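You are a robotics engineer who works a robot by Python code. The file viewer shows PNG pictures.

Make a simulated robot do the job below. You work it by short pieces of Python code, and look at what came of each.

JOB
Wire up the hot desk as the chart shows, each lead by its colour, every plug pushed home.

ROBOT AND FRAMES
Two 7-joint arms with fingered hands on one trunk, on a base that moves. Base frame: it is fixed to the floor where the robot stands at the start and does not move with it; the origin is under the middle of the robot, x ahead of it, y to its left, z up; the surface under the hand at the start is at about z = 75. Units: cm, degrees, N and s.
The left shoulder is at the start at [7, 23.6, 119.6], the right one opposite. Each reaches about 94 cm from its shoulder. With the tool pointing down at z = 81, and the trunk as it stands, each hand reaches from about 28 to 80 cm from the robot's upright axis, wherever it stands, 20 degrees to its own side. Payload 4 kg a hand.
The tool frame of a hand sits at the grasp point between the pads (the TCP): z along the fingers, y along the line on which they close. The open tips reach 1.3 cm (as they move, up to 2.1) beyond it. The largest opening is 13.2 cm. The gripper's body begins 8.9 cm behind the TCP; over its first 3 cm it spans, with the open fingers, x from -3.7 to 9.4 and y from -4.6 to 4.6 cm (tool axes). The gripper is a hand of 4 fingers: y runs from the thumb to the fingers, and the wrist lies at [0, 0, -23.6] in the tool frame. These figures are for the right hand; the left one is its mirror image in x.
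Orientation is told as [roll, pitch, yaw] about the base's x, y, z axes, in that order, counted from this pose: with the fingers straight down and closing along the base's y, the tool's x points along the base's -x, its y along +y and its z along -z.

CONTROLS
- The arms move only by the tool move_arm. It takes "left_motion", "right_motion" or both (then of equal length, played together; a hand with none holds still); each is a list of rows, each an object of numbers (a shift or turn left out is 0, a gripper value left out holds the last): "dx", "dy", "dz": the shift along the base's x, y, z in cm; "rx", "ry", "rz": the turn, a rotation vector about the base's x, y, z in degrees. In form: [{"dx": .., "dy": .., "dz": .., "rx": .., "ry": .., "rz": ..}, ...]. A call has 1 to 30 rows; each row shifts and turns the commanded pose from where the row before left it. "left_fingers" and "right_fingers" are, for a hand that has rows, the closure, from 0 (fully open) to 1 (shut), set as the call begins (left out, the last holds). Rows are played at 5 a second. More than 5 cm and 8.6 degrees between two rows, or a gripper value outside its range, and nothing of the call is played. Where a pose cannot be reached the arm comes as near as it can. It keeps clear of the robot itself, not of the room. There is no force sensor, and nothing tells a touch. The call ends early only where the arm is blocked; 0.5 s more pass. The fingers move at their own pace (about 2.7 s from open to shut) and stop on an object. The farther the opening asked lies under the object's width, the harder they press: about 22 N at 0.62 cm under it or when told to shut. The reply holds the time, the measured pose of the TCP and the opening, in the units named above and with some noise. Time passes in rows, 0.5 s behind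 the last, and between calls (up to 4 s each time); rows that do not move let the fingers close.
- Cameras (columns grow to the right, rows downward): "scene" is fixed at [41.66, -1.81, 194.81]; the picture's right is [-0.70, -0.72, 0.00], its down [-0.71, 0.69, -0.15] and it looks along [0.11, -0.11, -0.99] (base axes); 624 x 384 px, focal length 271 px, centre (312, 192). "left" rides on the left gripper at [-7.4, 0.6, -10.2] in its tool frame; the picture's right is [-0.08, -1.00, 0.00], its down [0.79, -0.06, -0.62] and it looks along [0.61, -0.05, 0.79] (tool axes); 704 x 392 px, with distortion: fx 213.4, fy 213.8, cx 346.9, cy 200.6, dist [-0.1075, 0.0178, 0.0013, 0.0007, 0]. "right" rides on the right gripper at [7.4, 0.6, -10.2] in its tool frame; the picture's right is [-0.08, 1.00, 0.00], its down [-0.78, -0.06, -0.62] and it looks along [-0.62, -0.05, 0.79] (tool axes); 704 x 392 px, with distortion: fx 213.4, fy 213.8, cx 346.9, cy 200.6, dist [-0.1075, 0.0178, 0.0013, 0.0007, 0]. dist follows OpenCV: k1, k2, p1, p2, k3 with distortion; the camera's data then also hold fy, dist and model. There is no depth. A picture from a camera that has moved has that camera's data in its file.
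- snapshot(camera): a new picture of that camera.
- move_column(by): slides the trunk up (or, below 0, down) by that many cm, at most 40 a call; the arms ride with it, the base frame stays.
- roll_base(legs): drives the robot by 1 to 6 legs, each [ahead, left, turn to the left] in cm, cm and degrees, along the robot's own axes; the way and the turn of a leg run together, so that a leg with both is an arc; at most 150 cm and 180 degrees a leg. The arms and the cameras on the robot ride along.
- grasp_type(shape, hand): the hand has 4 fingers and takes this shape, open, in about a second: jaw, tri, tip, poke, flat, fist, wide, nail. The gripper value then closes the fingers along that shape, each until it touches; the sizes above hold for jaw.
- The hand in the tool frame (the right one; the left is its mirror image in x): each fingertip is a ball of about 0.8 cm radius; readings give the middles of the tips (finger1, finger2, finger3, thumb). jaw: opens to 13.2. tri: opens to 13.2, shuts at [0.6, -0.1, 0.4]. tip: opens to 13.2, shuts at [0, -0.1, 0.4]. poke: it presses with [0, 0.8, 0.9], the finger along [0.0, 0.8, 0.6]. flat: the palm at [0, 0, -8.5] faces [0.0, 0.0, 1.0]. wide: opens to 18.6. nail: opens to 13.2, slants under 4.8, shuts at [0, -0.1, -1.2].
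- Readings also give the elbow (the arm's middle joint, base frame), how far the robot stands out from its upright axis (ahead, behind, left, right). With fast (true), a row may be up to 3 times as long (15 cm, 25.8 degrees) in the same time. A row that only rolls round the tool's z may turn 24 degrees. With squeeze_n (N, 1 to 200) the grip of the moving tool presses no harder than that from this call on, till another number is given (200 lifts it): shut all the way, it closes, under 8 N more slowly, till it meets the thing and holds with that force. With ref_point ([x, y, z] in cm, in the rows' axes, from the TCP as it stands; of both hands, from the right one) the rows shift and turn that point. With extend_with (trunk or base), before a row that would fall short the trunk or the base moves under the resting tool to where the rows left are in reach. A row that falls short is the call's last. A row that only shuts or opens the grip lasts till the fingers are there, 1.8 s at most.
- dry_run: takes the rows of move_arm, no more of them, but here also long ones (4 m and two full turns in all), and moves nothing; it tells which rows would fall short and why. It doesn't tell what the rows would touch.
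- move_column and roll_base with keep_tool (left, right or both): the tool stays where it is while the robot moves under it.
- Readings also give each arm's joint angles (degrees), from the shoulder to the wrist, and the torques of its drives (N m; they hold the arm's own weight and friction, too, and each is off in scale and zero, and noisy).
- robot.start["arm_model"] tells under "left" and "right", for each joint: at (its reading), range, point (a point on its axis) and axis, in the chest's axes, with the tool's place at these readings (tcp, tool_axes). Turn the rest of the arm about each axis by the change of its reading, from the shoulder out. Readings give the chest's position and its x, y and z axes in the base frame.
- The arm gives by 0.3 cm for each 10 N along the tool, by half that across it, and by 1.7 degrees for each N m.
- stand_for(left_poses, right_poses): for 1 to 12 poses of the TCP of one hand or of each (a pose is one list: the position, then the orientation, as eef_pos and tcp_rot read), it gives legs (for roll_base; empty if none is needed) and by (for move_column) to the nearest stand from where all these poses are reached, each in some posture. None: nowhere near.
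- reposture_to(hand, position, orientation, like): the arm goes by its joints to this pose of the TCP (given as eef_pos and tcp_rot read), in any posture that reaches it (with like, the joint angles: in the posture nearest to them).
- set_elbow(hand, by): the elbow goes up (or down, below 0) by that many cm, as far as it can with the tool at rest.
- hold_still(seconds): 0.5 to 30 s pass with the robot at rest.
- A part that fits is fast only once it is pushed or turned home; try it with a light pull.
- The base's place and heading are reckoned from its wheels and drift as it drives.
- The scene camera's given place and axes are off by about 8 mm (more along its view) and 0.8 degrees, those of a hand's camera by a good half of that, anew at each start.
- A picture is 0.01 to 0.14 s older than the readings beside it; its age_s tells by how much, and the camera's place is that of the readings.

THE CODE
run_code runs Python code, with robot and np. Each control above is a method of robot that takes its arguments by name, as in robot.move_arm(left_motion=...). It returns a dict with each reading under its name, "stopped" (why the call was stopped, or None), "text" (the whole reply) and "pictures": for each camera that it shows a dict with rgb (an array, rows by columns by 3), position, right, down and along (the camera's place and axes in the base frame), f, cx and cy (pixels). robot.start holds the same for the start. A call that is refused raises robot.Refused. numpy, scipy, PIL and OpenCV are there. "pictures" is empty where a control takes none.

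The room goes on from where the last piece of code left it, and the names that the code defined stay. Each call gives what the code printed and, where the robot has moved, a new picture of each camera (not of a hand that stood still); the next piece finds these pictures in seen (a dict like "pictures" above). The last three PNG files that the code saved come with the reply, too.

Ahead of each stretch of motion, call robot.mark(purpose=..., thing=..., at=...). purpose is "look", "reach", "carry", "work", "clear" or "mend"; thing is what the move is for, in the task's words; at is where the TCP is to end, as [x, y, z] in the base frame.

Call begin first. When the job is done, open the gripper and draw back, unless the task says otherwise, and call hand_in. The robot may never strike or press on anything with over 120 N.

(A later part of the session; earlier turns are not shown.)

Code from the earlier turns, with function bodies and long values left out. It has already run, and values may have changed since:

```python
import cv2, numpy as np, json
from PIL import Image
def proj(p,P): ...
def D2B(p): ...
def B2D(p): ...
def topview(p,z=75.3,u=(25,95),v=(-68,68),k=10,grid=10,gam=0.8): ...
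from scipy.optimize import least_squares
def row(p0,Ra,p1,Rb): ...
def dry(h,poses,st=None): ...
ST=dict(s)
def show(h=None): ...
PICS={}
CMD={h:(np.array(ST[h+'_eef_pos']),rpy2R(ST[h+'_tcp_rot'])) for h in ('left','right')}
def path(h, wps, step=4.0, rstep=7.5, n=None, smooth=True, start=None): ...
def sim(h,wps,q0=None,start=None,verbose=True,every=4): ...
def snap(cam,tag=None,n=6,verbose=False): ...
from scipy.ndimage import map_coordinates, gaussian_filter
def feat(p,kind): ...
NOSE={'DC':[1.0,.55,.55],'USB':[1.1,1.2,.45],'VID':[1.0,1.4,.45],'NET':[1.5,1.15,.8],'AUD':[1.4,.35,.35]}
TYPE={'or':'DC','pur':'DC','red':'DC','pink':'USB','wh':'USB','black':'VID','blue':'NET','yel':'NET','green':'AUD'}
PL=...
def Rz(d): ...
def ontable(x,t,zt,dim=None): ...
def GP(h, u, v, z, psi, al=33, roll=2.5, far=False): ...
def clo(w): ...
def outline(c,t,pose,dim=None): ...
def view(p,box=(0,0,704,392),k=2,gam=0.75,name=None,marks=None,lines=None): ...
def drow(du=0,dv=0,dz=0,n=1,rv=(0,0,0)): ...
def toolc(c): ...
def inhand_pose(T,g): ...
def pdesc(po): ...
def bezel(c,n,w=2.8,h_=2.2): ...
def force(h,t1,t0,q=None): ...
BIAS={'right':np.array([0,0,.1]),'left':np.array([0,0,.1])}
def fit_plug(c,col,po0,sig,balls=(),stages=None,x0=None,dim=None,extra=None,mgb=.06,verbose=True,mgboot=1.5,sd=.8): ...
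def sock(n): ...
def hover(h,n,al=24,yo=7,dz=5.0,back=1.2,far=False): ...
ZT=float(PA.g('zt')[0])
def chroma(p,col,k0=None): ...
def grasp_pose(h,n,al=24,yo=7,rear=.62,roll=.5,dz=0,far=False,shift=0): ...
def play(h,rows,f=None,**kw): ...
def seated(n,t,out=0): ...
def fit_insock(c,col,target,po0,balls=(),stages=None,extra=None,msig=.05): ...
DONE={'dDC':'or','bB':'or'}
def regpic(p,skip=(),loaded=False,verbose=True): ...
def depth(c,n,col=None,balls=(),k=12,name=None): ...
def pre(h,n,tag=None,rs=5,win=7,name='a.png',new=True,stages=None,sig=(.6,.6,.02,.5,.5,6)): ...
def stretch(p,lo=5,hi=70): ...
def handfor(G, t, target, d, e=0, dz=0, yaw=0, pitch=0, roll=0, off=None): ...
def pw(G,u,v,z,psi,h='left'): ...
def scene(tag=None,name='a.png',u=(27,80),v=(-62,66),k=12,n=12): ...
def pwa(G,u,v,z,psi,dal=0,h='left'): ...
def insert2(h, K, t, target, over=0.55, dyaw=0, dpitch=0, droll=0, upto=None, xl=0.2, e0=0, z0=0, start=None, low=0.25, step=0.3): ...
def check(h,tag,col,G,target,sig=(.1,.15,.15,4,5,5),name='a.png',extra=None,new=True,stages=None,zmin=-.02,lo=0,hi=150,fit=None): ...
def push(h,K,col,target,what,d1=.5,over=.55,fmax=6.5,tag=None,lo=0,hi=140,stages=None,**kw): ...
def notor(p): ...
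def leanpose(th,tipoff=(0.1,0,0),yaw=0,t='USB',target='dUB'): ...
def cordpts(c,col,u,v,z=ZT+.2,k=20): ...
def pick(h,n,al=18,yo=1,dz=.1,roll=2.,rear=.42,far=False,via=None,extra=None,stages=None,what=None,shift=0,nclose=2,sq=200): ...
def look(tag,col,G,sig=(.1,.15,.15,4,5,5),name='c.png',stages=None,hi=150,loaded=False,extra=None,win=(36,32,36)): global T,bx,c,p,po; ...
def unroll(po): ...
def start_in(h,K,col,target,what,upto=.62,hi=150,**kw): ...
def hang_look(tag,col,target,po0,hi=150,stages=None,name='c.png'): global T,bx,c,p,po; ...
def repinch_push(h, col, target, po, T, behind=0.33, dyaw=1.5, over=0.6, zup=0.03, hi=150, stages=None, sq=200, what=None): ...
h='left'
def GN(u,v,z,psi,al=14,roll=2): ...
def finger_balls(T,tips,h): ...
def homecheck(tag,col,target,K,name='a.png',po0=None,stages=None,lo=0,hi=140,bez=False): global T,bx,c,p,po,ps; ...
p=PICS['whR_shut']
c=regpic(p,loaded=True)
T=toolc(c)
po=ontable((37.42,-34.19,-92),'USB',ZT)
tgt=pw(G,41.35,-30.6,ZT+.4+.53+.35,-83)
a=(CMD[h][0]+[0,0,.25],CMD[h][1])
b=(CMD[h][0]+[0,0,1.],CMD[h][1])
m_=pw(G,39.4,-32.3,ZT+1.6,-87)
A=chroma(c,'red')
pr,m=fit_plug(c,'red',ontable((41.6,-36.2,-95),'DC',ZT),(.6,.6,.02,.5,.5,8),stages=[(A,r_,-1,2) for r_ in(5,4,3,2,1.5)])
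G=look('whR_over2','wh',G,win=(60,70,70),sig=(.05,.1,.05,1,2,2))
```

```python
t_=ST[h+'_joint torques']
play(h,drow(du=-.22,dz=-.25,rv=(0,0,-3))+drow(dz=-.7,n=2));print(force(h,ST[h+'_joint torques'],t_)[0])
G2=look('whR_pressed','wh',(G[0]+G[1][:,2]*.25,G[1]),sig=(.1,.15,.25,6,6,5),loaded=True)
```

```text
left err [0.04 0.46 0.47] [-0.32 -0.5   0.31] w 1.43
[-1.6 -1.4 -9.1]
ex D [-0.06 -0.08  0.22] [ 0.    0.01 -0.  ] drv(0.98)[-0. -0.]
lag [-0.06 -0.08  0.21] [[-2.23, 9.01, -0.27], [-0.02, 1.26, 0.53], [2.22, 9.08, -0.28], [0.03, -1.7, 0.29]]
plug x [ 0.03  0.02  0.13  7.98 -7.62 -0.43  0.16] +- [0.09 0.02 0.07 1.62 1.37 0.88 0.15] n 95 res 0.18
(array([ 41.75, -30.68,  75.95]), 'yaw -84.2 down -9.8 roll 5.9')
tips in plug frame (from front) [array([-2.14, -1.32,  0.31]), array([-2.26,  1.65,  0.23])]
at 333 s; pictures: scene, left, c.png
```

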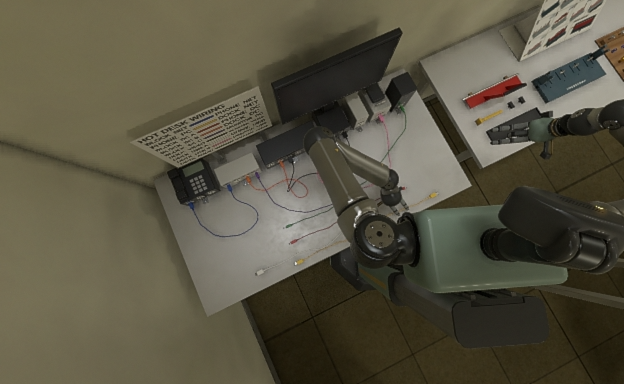

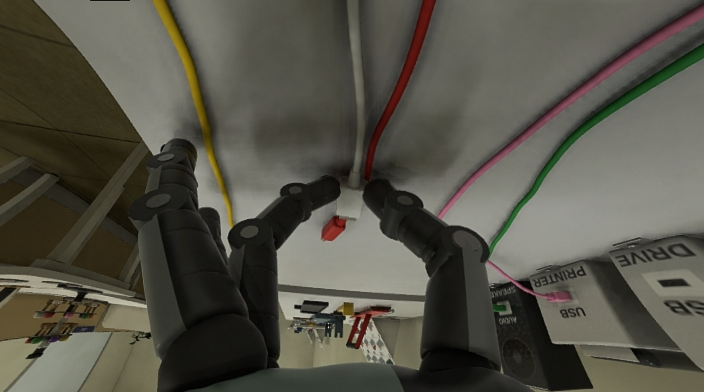

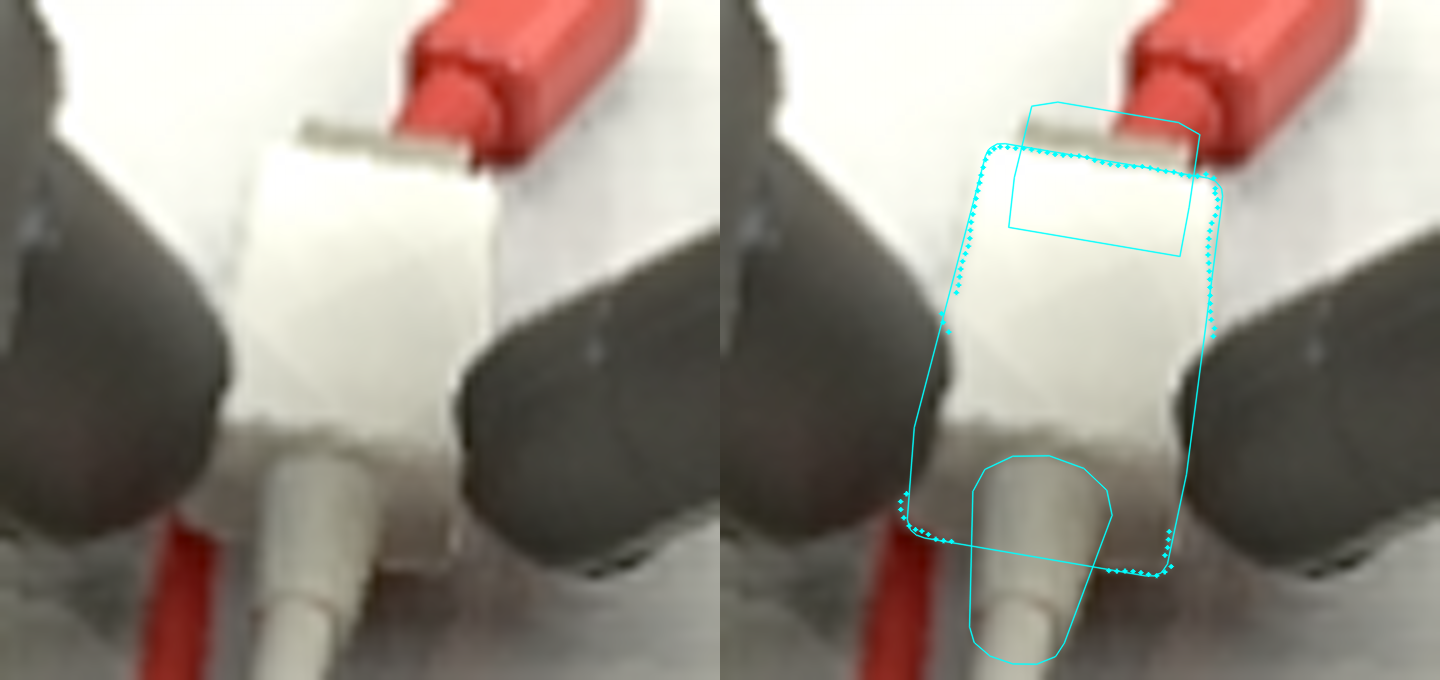

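```python
pp=handfor(G2,'USB','drv',-1.0,yaw=-3.5)
robot.mark(purpose='carry',thing='white lead to DRIVE',at=pp[0].tolist())
play(h,drow(dz=.9));play(h,drow(dz=1.5,du=.5)+drow(dz=1.5,du=1.5),1.0,squeeze_n=200)
G=look('whR_lift','wh',G2,sig=(.1,.15,.15,4,4,4))
```

```text
left err [0.07 0.61 0.1 ] [-0.27 -0.2   0.51] w 1.35
left err [-0.    0.53  0.04] [-0.27 -0.2   0.51] w 1.16
ex D [-0.1  -0.04 -0.1 ] [ 0.01  0.04 -0.03] drv(0.98)[-0. -0.]
lag [-0.11 -0.04 -0.1 ] [[-2.32, 7.75, 0.29], [0.03, 1.18, 0.48], [2.36, 7.95, 0.3], [-0.01, -1.62, 0.31]]
plug x [-0.02 -0.   -0.02 -2.44  3.71 -0.06 -0.09] +- [0.08 0.01 0.08 1.59 1.24 0.83 0.16] n 79 res 0.16
(array([ 43.7 , -30.62,  79.51]), 'yaw -83.9 down -5.9 roll 3.1')
tips in plug frame (from front) [array([-2.1 , -1.24,  0.28]), array([-2.28,  1.55,  0.23])]
at 335 s; pictures: scene, left, c.png
```

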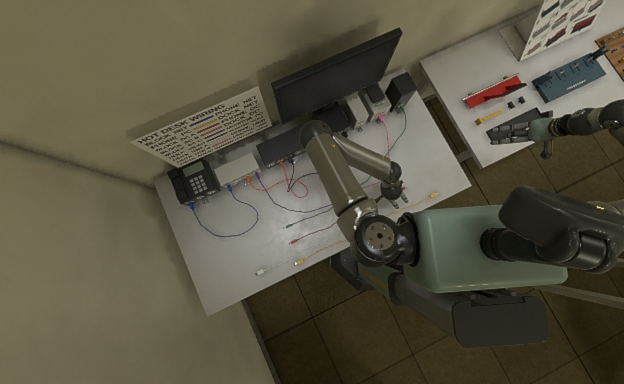

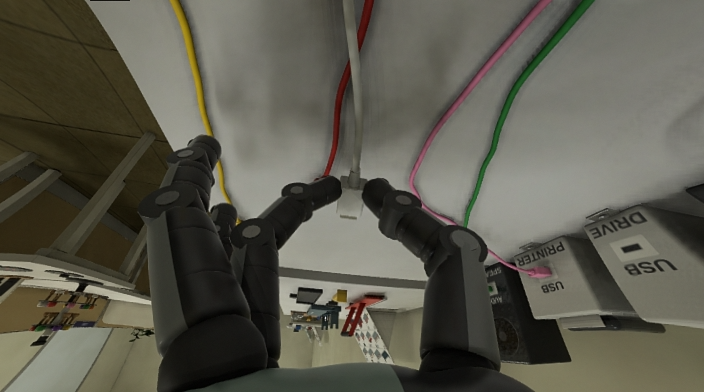

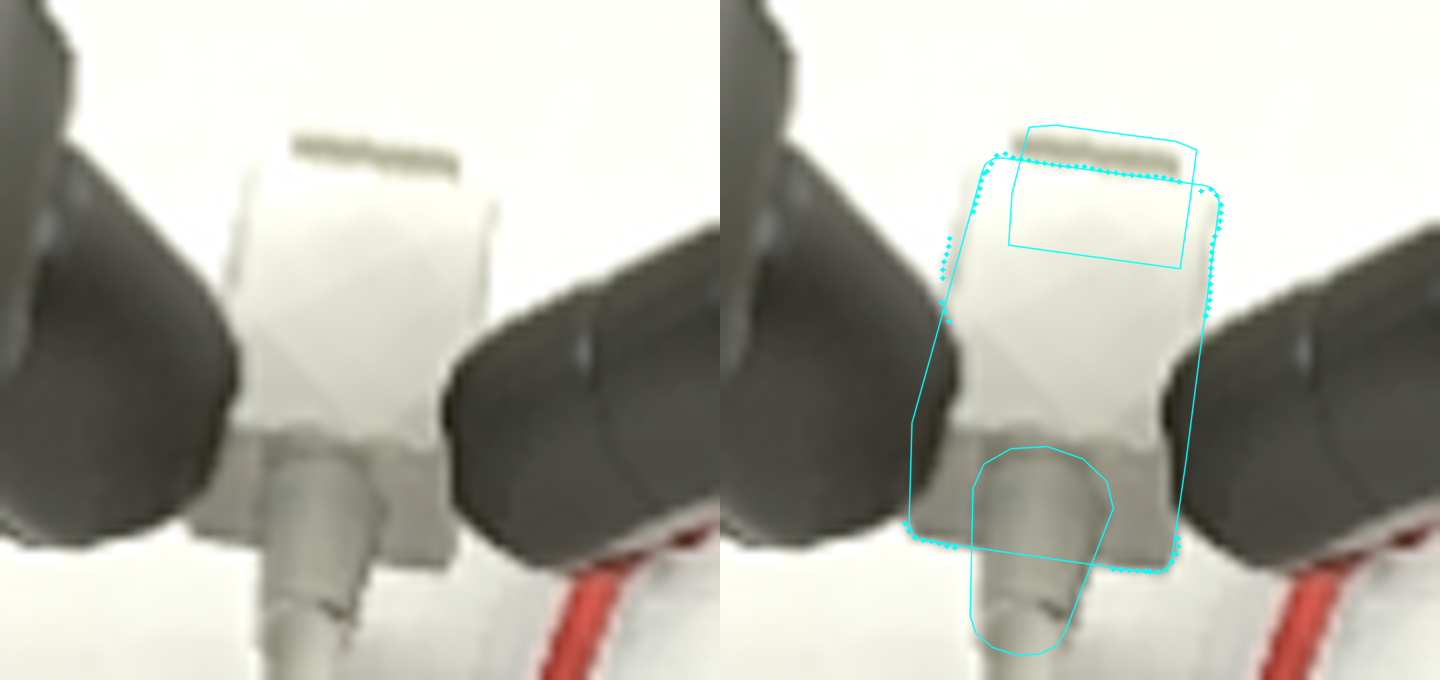

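```python
NOSE['USB'][0]=1.0;BIAS[h]=D2B((0,.42,.15))
G=(G[0],G[1]@Rz(1.3))
pp=handfor(G,'USB','drv',-.9,yaw=-3.5)
w=[pwa(G,48,-31,82,-68,4),pwa(G,57,-32,82.5,-35,2),pw(G,66,-31.6,81,-6),(pp[0]+D2B((-1.6,.1,.2)),pp[1]),pp]
print(dry(h,w+[handfor(G,'USB','drv',2,yaw=-3.5)],ST)['text'][:200]);sim(h,w,every=4)
play(h,path(h,w,step=2.8,rstep=7.5));show(h)
K=check(h,'drv_1','wh',G,'drv',hi=170,sig=(.06,.12,.06,2,2,2))
q=scene(name='b.png')
```

```text
every row is in reach
left fingertips at the last pose, as now bent (base frame): [[55.9, -60.3, 79.7], [60.5, -55.0, 79.5], [60.1, -62.0, 80.7], [61.5, -52.4, 79.5]]
0 [  78.   22. -120.  129.  -54.  -38.   42.] 0.0 [ 66.  -5. 121.]
4 [  82.   23. -114.  122.  -62.  -27.   67.] 0.0 [ 67.  -5. 123.]
8 [  82.   25. -112.  113.  -64.  -27.   86.] 0.0 [ 67.  -4. 123.]
12 [  80.   25. -111.   93.  -61.  -22.   86.] 0.0 [ 67.  -4. 122.]
left err [0.03 0.53 0.05] [ 0.5  -0.17  0.38] w 1.16
left D [ 71.72 -31.55  79.84] rpy [3.7, 12.5, 160.1] w 1.16 q [80.8, 25.1, -111.0, 94.0, -61.1, -22.4, 86.7] el [ 67.  -3. 123.]
ex D [0.02 0.14 0.01] [0.04 0.01 0.03] dAUD(0.98)[0. 0.] drv(0.96)[ 0. -0.]
drv hole offset [-0.018  0.002] res 0.002 
lag [0.01 0.17 0.01]
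plug x [-0.   -0.01  0.01  0.91 -0.48  0.02 -0.18] +- [0.04 0.01 0.04 1.35 1.06 0.78 0.14] n 80 res 0.19
(array([ 72.66, -31.54,  79.31]), 'yaw -3.4 down -0.7 roll 1.4') front-sock [-1.89  0.25  0.03] tip-sock [-0.89  0.19  0.05]
idle tip [ 73.75 -39.24  80.55] clear when home -0.52
tips in plug frame (from front) [array([-2.12, -1.21,  0.3 ]), array([-2.24,  1.59,  0.21])]
at 338 s; pictures: scene, left, a.png, b.png
```

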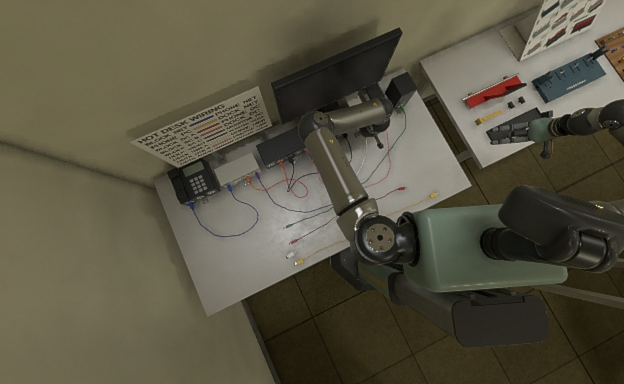

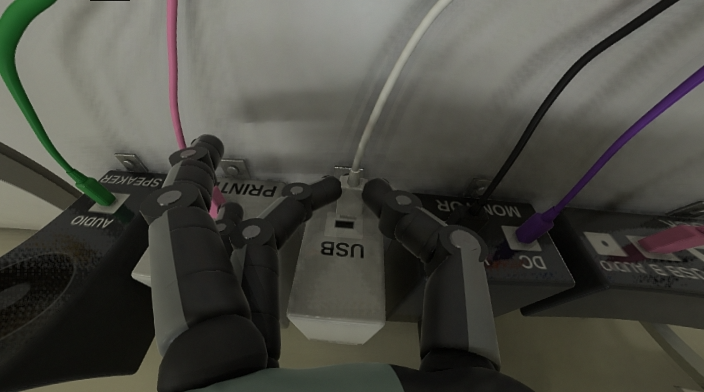

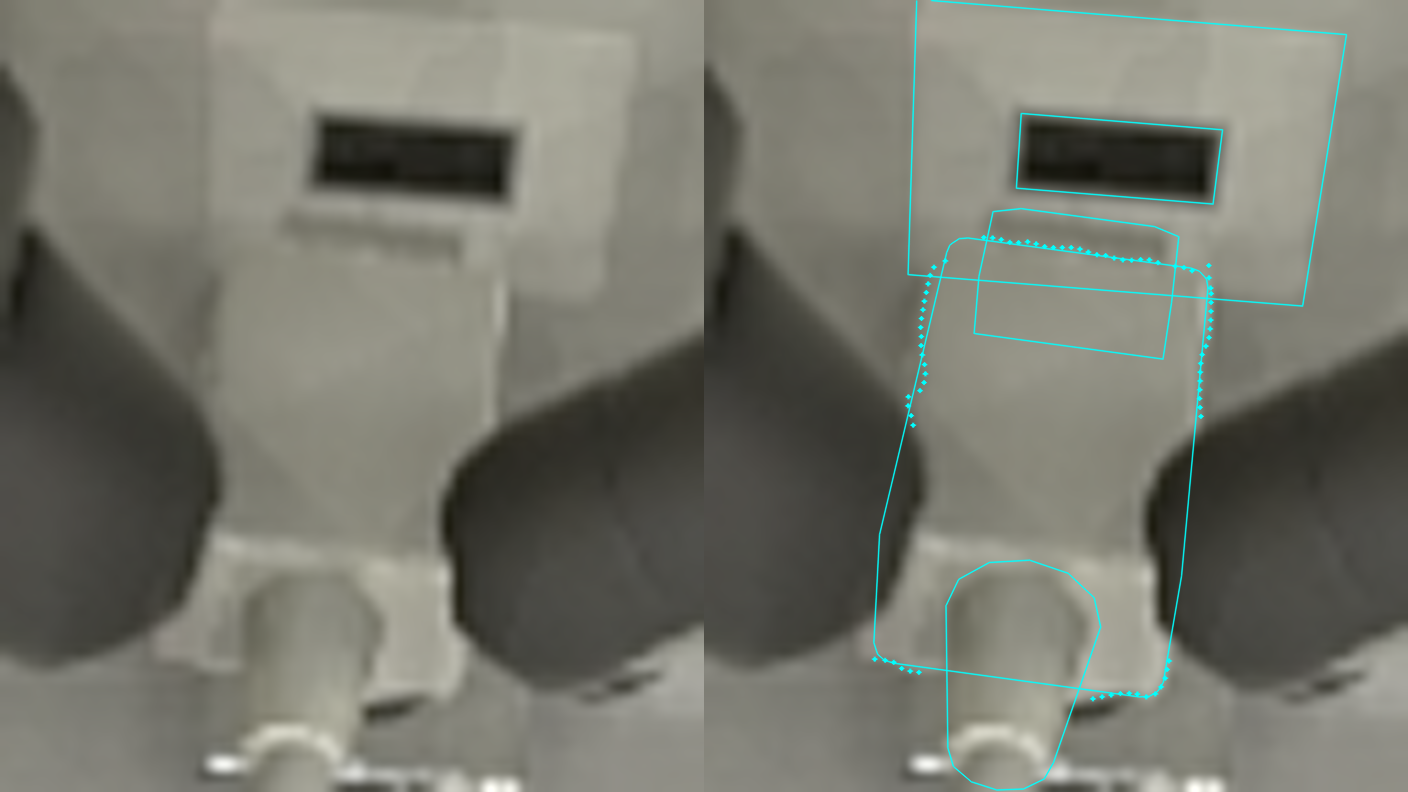

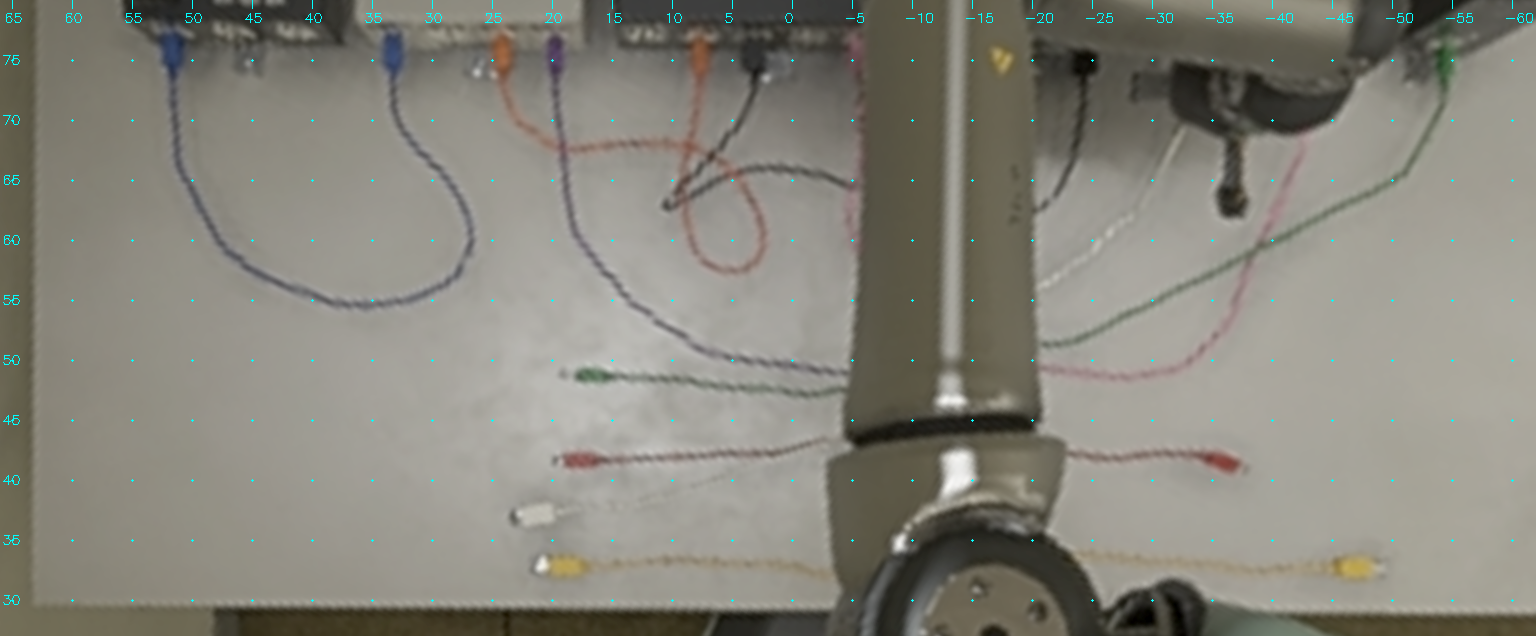

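```python
K['po']=(K['po'][0],K['po'][1]@Rz(.8));G=(K['T'][1].T@(K['po'][0]-K['T'][0]),K['T'][1].T@K['po'][1])
rows,e=insert2(h,K,'USB','drv',upto=-.3,dyaw=-2.0,dpitch=.5,droll=-1.2)
play(h,rows)
K=check(h,'drv_2','wh',G,'drv',hi=170,sig=(.03,.06,.03,1,1,1),zmin=.05)
g=inhand_pose(K['T'],G);print(pdesc(g),(B2D(g[0]+g[1][:,0]*2.32)-sock('drv')).round(2))
```

```text
left err [0.16 0.58 0.38] [ 0.23 -0.61  0.36] w 1.16
ex D [0.08 0.06 0.11] [0.01 0.   0.02] dAUD(0.98)[ 0. -0.] drv(0.90)[-0.3 -1.4]
drv hole offset [0.002 0.033] res 0.005 
lag [0.08 0.06 0.07]
plug x [-0.01  0.01 -0.01  0.16  0.24 -0.16 -0.18] +- [0.02 0.01 0.02 0.84 0.76 0.61 0.12] n 84 res 0.24
(array([ 73.32, -31.78,  79.34]), 'yaw -4.8 down -0.3 roll -0.0') front-sock [-1.24 -0.03  0.06] tip-sock [-0.24 -0.11  0.06]
idle tip [ 74.13 -39.48  80.8 ] clear when home -0.25
tips in plug frame (from front) [array([-2.13, -1.2 ,  0.3 ]), array([-2.22,  1.6 ,  0.21])]
(array([ 73.32, -31.79,  79.35]), 'yaw -4.7 down -0.5 roll -0.2') [-0.23 -0.11  0.08]
at 339 s; pictures: scene, left, a.png
```

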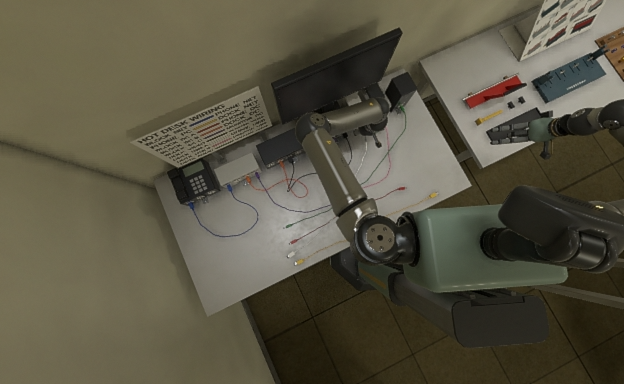

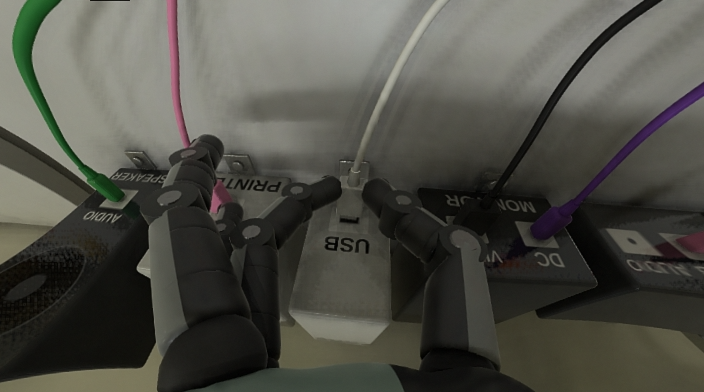

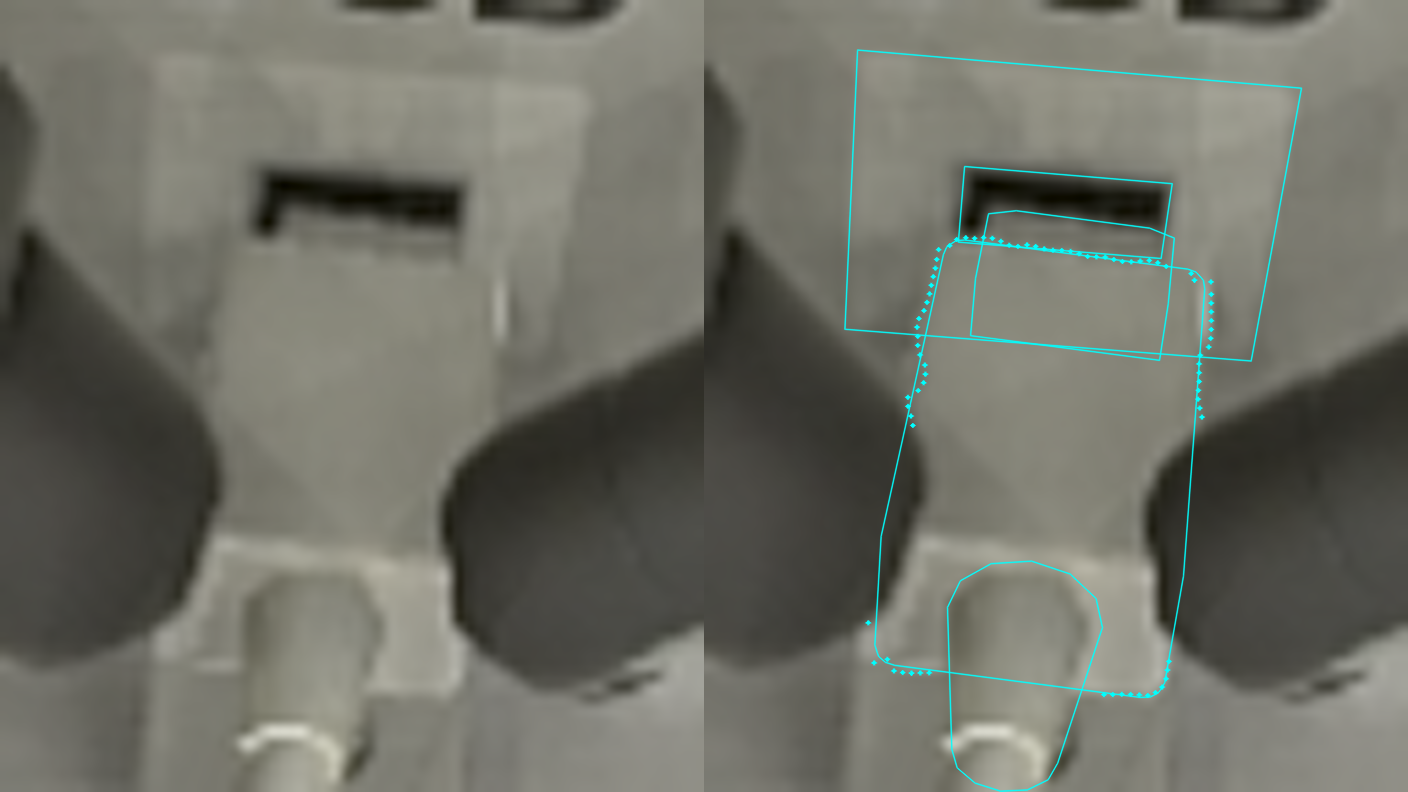

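```python
push(h,K,'wh','drv','white plug into DRIVE',hi=170,low=.05,over=.9,fmax=7,d1=.5,xl=0,e0=.0,z0=0.)
```

```text
left err [-0.19  0.45  0.12] [ 0.36 -0.12  0.28] w 1.18
entry force [ 4.8 -0.8 -3. ] lag [-0.34 -0.13 -0.26]
left err [-0.78  0.61  0.22] [0.6  0.56 0.22] w 1.18
home force [18.9 -2.1 -6.7] [[-2.32, 7.75, 0.29], [0.03, 1.18, 0.48], [2.28, 7.76, 0.35], [0.02, -1.5, 0.27]]
ex D [-0.8   0.21  0.05] [-0.    0.    0.01] dAUD(0.98)[ 0. -0.]
lag [-0.88  0.14 -0.02]
if no slip: front [-0.01 -0.04 -0.1 ]
drv (array([ 74.37, -31.74,  79.35]), 'yaw -2.5 down 1.6 roll 0.8') front-sock [-0.18  0.07  0.02] +- 0.07 bias -0.47 n 85 res 0.15
tips in plug frame (from front) [array([-2.01, -1.2 ,  0.16]), array([-1.96,  1.49,  0.1 ]), array([-0.13, -7.78,  1.43]), array([-4.62, -7.67,  0.44])]
at 341 s; pictures: scene, left, a.png
```

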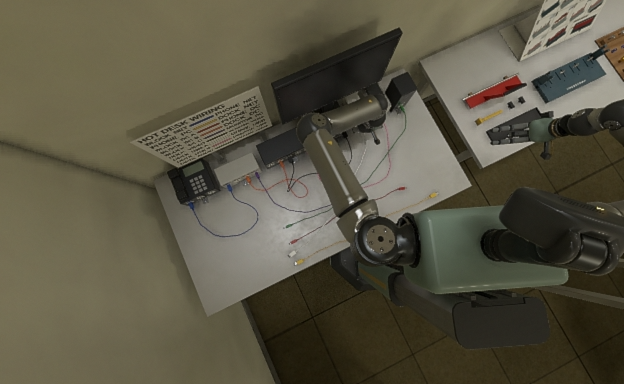

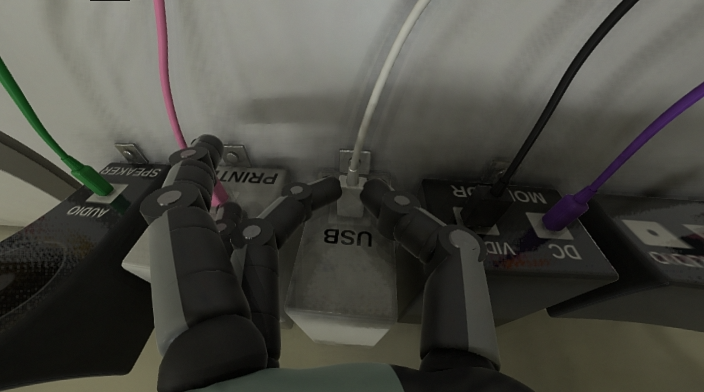

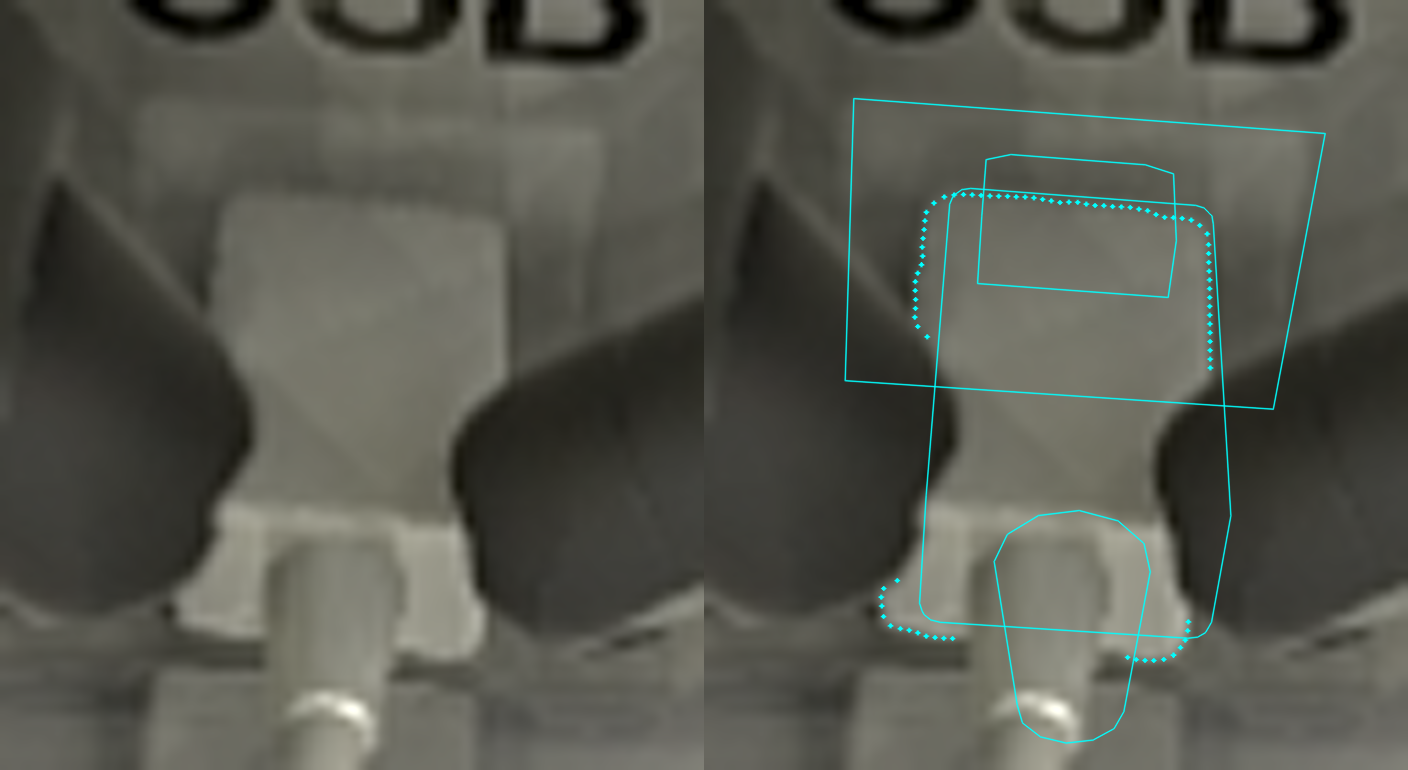

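```python
play(h,drow(du=-.8))
robot.mark(purpose='clear',thing='white plug in DRIVE',at=(CMD[h][0]+D2B((-2,0,2))).tolist())
play(h,drow(n=1)+drow(du=-.6,dz=.6)+drow(du=-1.4,dz=1.2),clo(2.4))
def bezedge(c,n,w=2.84,h_=2.24,zmin=-.2,verbose=True):
    S_=sock(n);F=feat(c,'luma')[...,0];x=np.zeros(2);P=[];Pn=[]
    for a in np.linspace(-w/2+.25,w/2-.25,12):P.append((a,h_/2));Pn.append((0,1))
    for s_ in(1,-1):
        for a in np.linspace(zmin,h_/2-.2,8):P.append((s_*w/2,a));Pn.append((s_,0))
    P,Pn=np.array(P,float),np.array(Pn,float);s=np.linspace(-.22,.22,45)
    for it in range(3):
        Q=P[:,None,:]+x+s[None,:,None]*Pn[:,None,:];uv=proj(c,D2B(S_+np.concatenate([np.zeros(Q.shape[:2]+(1,)),Q],2)))
        I=map_coordinates(F,[uv[...,1],uv[...,0]],order=3,mode='nearest');g=np.maximum(-np.gradient(gaussian_filter(I,(0,3)),axis=1),0)**2+1e-9
        o=(g*s).sum(1)/g.sum(1);r=least_squares(lambda y:np.r_[Pn@y[:2]+y[2]-o,y*[.01,.01,.5]],np.zeros(3),loss='soft_l1',f_scale=.02);x+=r.x[:2]
    if verbose:print(n,'bezel offset',x.round(3),'size',r.x[2].round(3),'res',np.median(abs(r.fun)).round(3))
    return x
def after(tag,target,hi=170,name='c.png',new=True,bez=True):
    global p,c
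    p=snap(h,tag,n=10) if new else PICS[tag];c=regpic(p,[target])
    if bez:o=bezedge(c,target);c['position']=c['position']-D2B((0,o[0],o[1]))
    t=TYPE[DONE[target]];po,m=fit_insock(c,DONE[target],target,seated(target,t));u=proj(c,po[0]);bx=(round(u[0])-32,round(u[1])-34,round(u[0])+32,round(u[1])+34);ps=stretch(p,10,hi)
    Image.fromarray(np.hstack([view(ps,bx,11,gam=1),view(ps,bx,11,gam=1,lines=outline(c,t,seated(target,t))+[bezel(c,target)],marks=m)])).save(name)
DONE['drv']='wh';after('drv_after','drv')
```

```text
left err [-0.02  0.68  0.28] [ 0.46 -0.03  0.3 ] w 1.17
left err [0.1  0.61 0.23] [ 0.36 -0.12  0.28] w 2.52
ex D [-0.05  0.1   0.1 ] [ 0.03 -0.    0.03] dAUD(0.98)[0. 0.]
drv bezel offset [-0.031  0.   ] size -0.003 res 0.009
drv (array([ 74.42, -31.89,  79.28]), 'yaw -0.0 down -0.7 roll 1.2') front-sock [-0.12 -0.03  0.  ] +- 0.08 bias -0.19 n 105 res 0.17
at 344 s; pictures: scene, left, c.png
```

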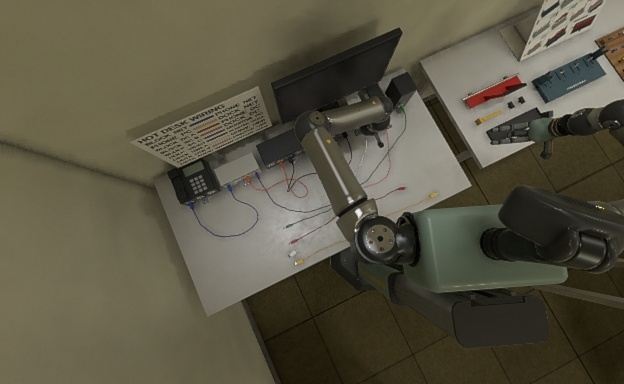

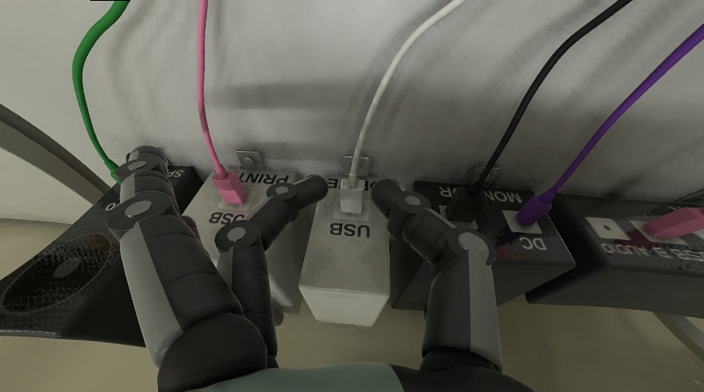

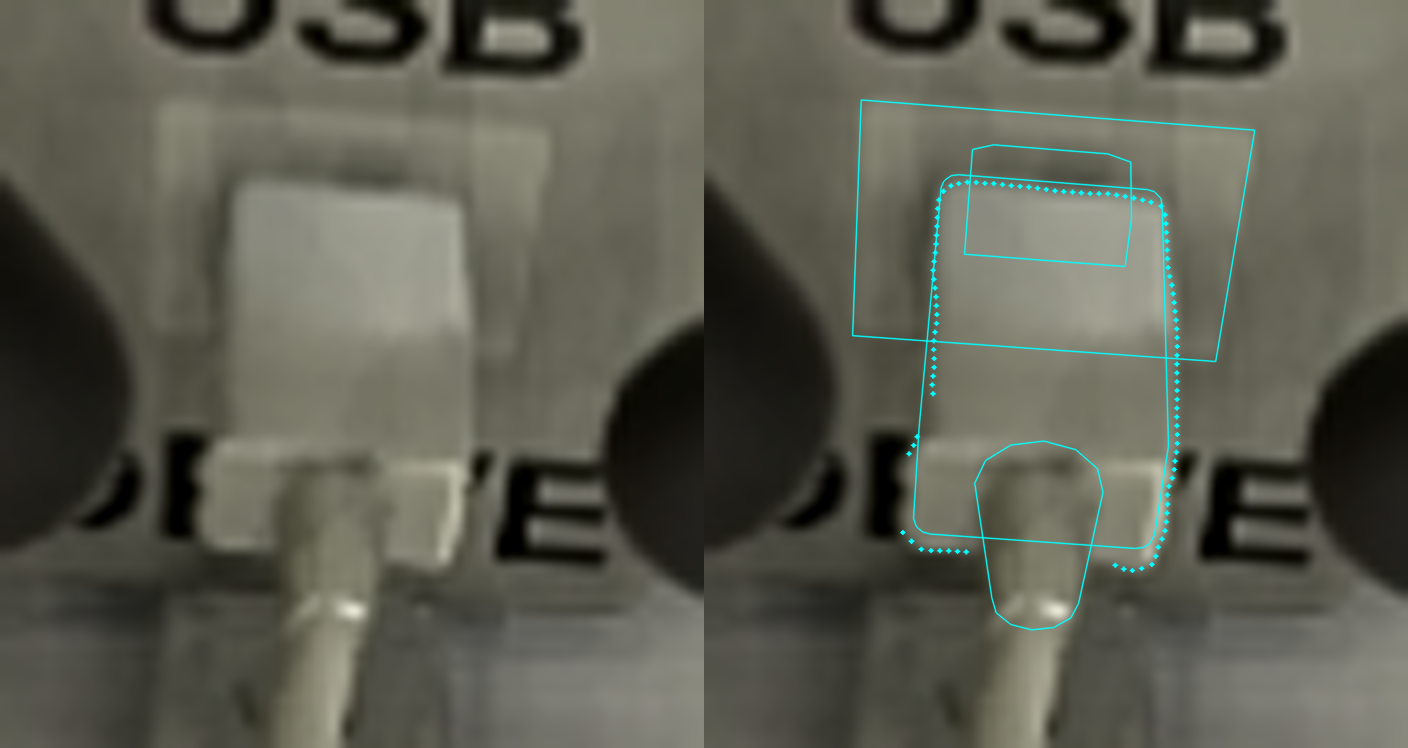

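```python
ims=[]
for tag,ns in (('drv_after',['prn','drv','mDC']),('dAUD_1',['mDC','dDC','dVID']),('bC_hang',['dUB']),('spk_after',['prn']),('dUB_3',['dVID','dDC','mVID']),('bNET_1',['pNET','dDC'])):
    c=regpic(PICS[tag],ns)
    for n_ in ns:
        im=depth(c,n_);im=cv2.resize(im,(380,380));cv2.putText(im,tag+' '+n_,(3,14),0,.5,(0,255,255),1);ims.append(im)
while len(ims)%5:ims.append(ims[0]*0)
Image.fromarray(np.vstack([np.hstack(ims[i:i+5]) for i in range(0,len(ims),5)])).save('c.png')
```

```text
ex D [-0.05  0.1   0.1 ] [ 0.03 -0.    0.03] dAUD(0.98)[0. 0.]
prn (array([ 74.39, -41.83,  79.31]), 'yaw -1.1 down 0.4 roll 1.0') front-sock [-0.1   0.    0.01] +- 0.05 bias -0.24 n 113 res 0.07
drv (array([ 74.42, -31.92,  79.28]), 'yaw 0.1 down -0.7 roll 1.2') front-sock [-0.12 -0.06  0.01] +- 0.08 bias -0.18 n 105 res 0.17
mDC (array([ 74.53, -17.64,  79.32]), 'yaw 1.3 down 1.2 roll 3.2') front-sock [-0.14 -0.    0.01] +- 0.05 bias -0.04 n 105 res 0.07
ex D [-0.04 -0.05 -0.08] [-0.02  0.01 -0.  ] dNET(0.98)[ 0. -0.] dUA(0.41)[0.5 4.4] dAUD(0.98)[-0. -0.]
mDC (array([ 74.58, -17.54,  79.3 ]), 'yaw -2.1 down 1.0 roll 3.3') front-sock [-0.09  0.02 -0.01] +- 0.08 bias -0.03 n 81 res 0.1
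dDC (array([74.69,  8.19, 79.29]), 'yaw 0.3 down -0.2 roll -1.6') front-sock [-0.12  0.    0.  ] +- 0.06 bias 0.02 n 111 res 0.07
dVID (array([74.71,  3.76, 79.27]), 'yaw 1.5 down -0.1 roll 1.7') front-sock [-0.02 -0.02 -0.01] +- 0.05 bias 0.03 n 131 res 0.14
ex D [ 0.02 -0.09 -0.08] [-0.06 -0.   -0.17] dNET(0.22)[ 1.1 -0.1] dUA(0.96)[ 0.2 -0.1] dAUD(0.97)[-0.1  0.1] bA(0.76)[0.  0.5] pDC(0.98)[0. 0.] pPC(0.98)[-0.1  0. ]
dUB (array([74.63, -4.94, 79.3 ]), 'yaw -1.8 down 0.2 roll 1.0') front-sock [-0.07  0.01  0.01] +- 0.04 bias -0.34 n 161 res 0.06
ex D [ 0.05 -0.03  0.02] [0. 0. 0.] 
prn (array([ 74.47, -41.99,  79.3 ]), 'yaw 3.5 down 2.1 roll 2.7') front-sock [-0.03 -0.05 -0.04] +- 0.18 bias -0.22 n 60 res 0.07
ex D [-0.02 -0.04 -0.15] [-0.03  0.03  0.01] dNET(0.98)[-0. -0.] dUA(0.43)[ 4.8 -4.7] dAUD(0.30)[-4.8 -5.3]
dVID (array([74.7 ,  3.79, 79.24]), 'yaw -0.4 down -0.6 roll 1.4') front-sock [-0.03 -0.03 -0.03] +- 0.07 bias 0.04 n 87 res 0.21
dDC (array([74.65,  8.19, 79.3 ]), 'yaw 0.3 down 0.2 roll -2.1') front-sock [-0.16 -0.    0.  ] +- 0.06 bias -0.04 n 107 res 0.09
mVID (array([ 74.39, -23.07,  79.24]), 'yaw -3.2 down 1.1 roll 1.3') front-sock [-0.19  0.05 -0.08] +- 0.04 bias 0.0 n 141 res 0.15
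ex D [ 0.19 -0.02  0.03] [-0.   -0.01  0.02] dNET(0.98)[0. 0.] dUA(0.24)[-1.5 -0.1] bA(0.31)[-3. -5.] pDC(0.44)[-2.7 -2. ] pPC(0.98)[-0. -0.]
pNET (array([74.94, 51.1 , 79.31]), 'yaw 0.0 down -0.2 roll -0.1') front-sock [-0.09  0.    0.02] +- 0.05 bias -0.2 n 131 res 0.1
dDC (array([74.68,  8.32, 79.29]), 'yaw -4.1 down 0.6 roll -2.3') front-sock [-0.14  0.02 -0.01] +- 0.06 bias -0.14 n 112 res 0.05
at 344 s; pictures: c.png
```

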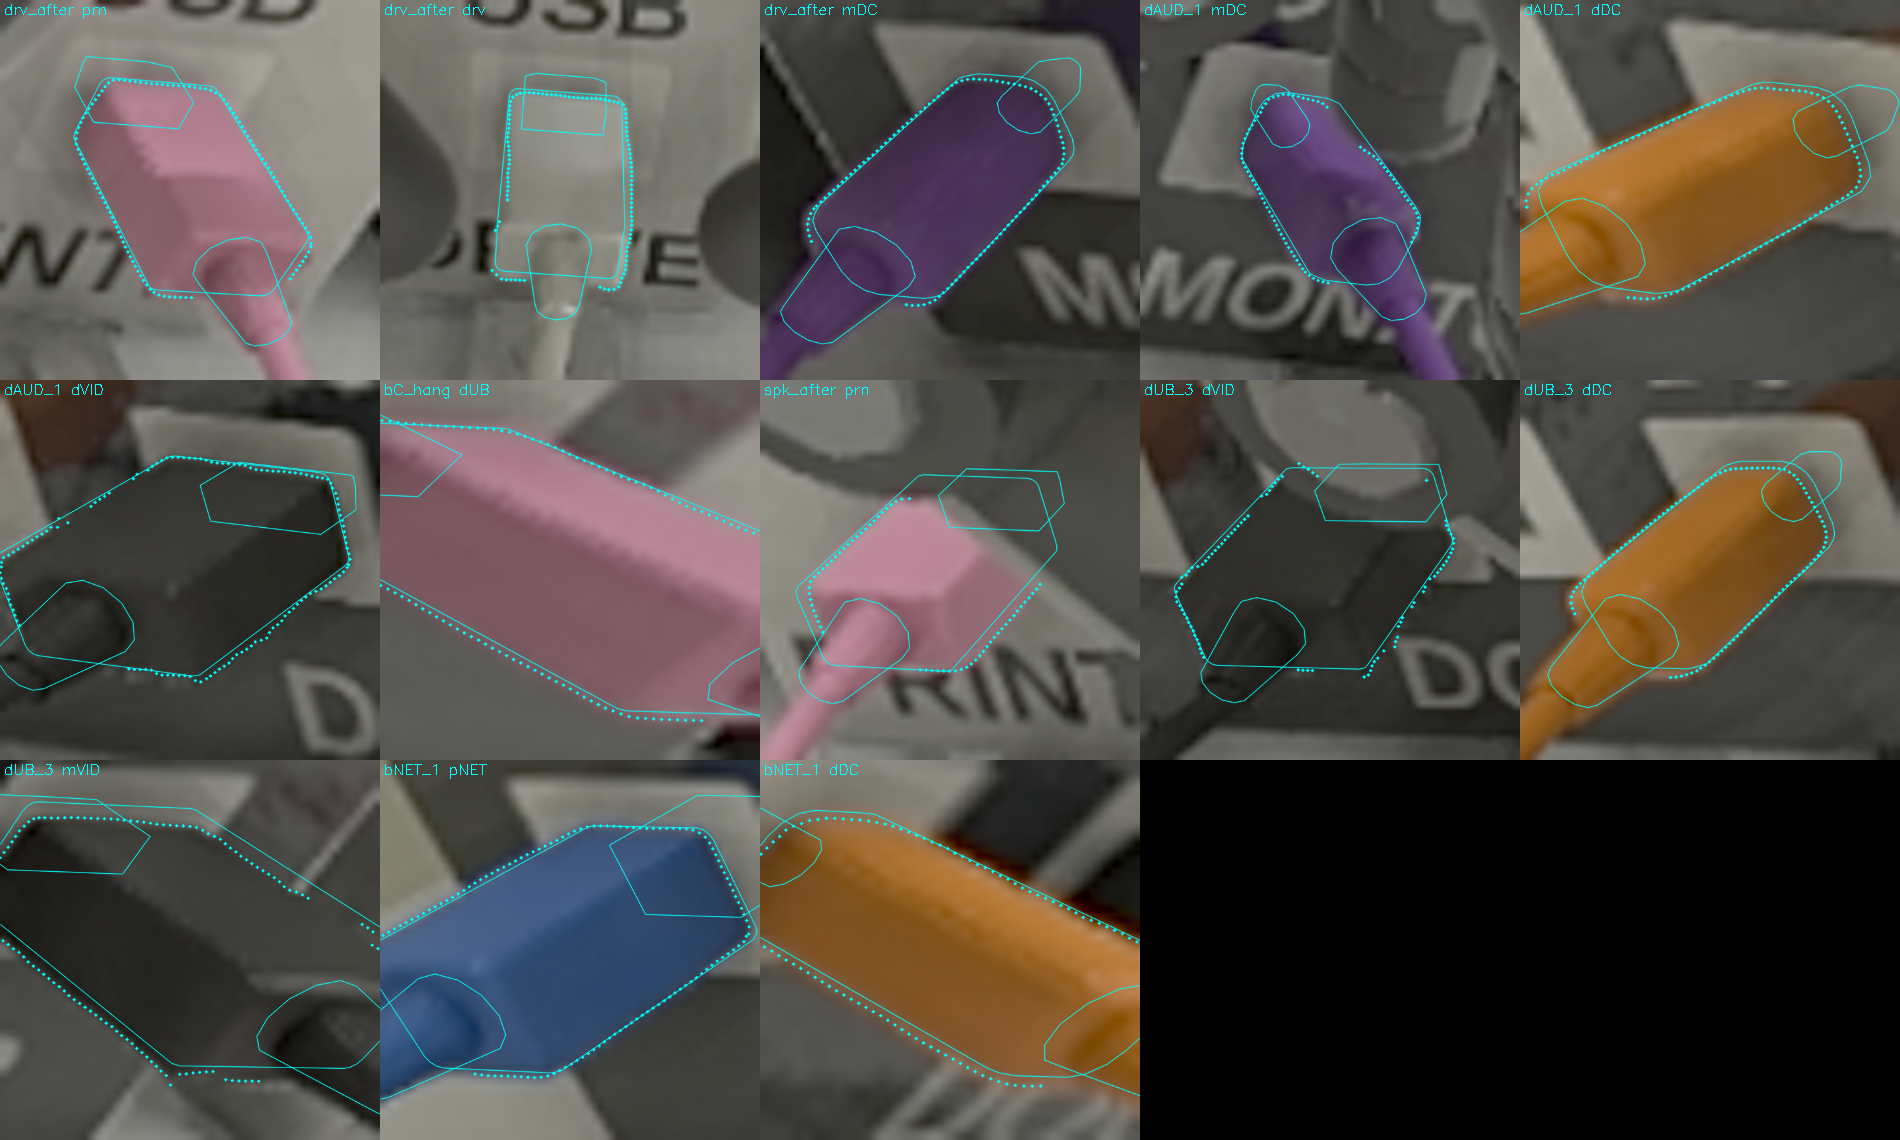

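```python
n='greenL';PL[n]=[48.9,16.9,90.]
for al in (18,12):
    hv=hover(h,n,al=al,yo=0,dz=4.);gp=grasp_pose(h,n,al=al,yo=0,dz=.1,roll=2,rear=.55)
    wps=[GP(h,67,-26,84.5,3,12,2),GP(h,61,-5,84.5,25,10,2),GP(h,53,12,82.5,70,al-3,2),hv]
    print(dry(h,wps+[gp],ST)['text'][:400]);sim(h,wps+[gp],every=2)
```

```text
every row is in reach
left fingertips at the last pose, as now bent (base frame): [[60.1, -6.2, 77.1], [53.2, -1.1, 75.9], [61.4, -2.0, 78.5], [49.1, 0.2, 75.9]]
0 [  84.   29. -110.  103.  -66.  -23.   93.] 0.0 [ 67.  -1. 124.]
2 [  85.   36. -110.  116.  -72.  -25.  107.] 0.0 [ 67.   3. 125.]
4 [  85.   48. -113.  126.  -72.  -29.  113.] 0.0 [ 65.  10. 126.]
6 [  85.   62. -115.  133.  -71.  -32.  113.] 0.0 [ 61.  18. 126.]
8 [  83.   73. -118.  137.  -71.  -36.  120.] 0.0 [ 56.  23. 126.]
10 [  82.   81. -121.  139.  -71.  -40.  128.] 0.0 [ 52.  26. 126.]
12 [  80.   91. -123.  138.  -68.  -43.  132.] 0.0 [ 47.  29. 127.]
14 [  77.   93. -126.  137.  -65.  -45.  143.] 0.0 [ 46.  29. 127.]
16 [  71.   87. -132.  128.  -53.  -46.  147.] 0.0 [ 48.  28. 126.]
every row is in reach
left fingertips at the last pose, as now bent (base frame): [[60.1, -6.1, 77.4], [53.2, -1.1, 75.9], [61.4, -1.8, 78.4], [49.1, 0.2, 75.9]]
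0 [  84.   29. -110.  103.  -65.  -23.   93.] 0.0 [ 67.  -1. 124.]
2 [  85.   36. -110.  116.  -72.  -25.  107.] 0.0 [ 67.   3. 125.]
4 [  85.   48. -113.  126.  -72.  -29.  113.] 0.0 [ 65.  10. 126.]
6 [  85.   62. -115.  133.  -71.  -32.  113.] 0.0 [ 61.  18. 126.]
8 [  84.   74. -118.  137.  -69.  -35.  117.] 0.0 [ 56.  23. 126.]
10 [  82.   86. -120.  138.  -66.  -37.  120.] 0.0 [ 50.  27. 127.]
12 [  80.   98. -121.  137.  -62.  -37.  120.] 0.0 [ 43.  30. 128.]
14 [  78.  102. -125.  136.  -57.  -39.  128.] 0.0 [ 41.  31. 128.]
16 [  75.   96. -135.  128.  -43.  -41.  132.] 0.0 [ 44.  30. 127.]
at 344 s; pictures: scene
```

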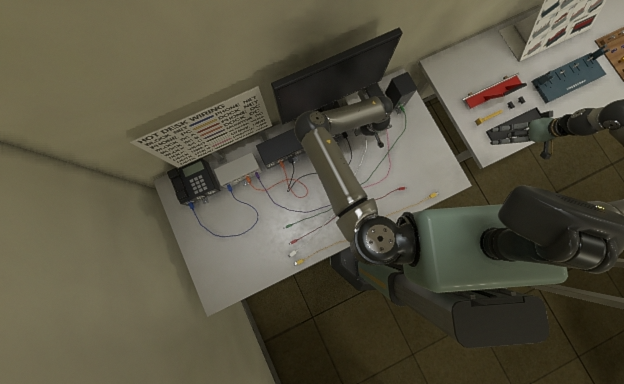

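```python
hv=hover(h,n,al=18,yo=0,dz=4.)
wps=[GP(h,67,-26,84.5,3,12,2),GP(h,61.5,-5,84.3,25,10,2),GP(h,53.5,12,82.3,70,15,2),hv]
robot.mark(purpose='reach',thing='green lead, free plug',at=hv[0].tolist())
play(h,path(h,wps,step=3.8,rstep=8),clo(2.1));show(h)
c=pre(h,n,tag='greenL_pre2',rs=14,win=7)
```

```text
left err [0.14 0.56 0.35] [0.12 0.03 0.2 ] w 2.02
left D [49.03 15.42 80.61] rpy [2.6, 18.1, -107.2] w 2.02 q [72.7, 93.4, -124.9, 135.1, -64.7, -45.6, 151.8] el [ 45.  30. 127.]
ex D [0.17 0.02 0.08] [0. 0. 0.] bA(0.50)[-0.8 -1.6] pDC(0.37)[0.9 1.7] pPC(0.29)[ 0.3 -2.2]
bias [0.17 0.44 0.23]
plug x [ 0.07 -0.01 -0.    0.07  0.07 -3.12  0.7 ] +- [0.03 0.01 0.02 0.5  0.5  0.57 0.09] n 89 res 0.1
greenL [48.76 16.9  86.88]
at 349 s; pictures: scene, left, a.png
```

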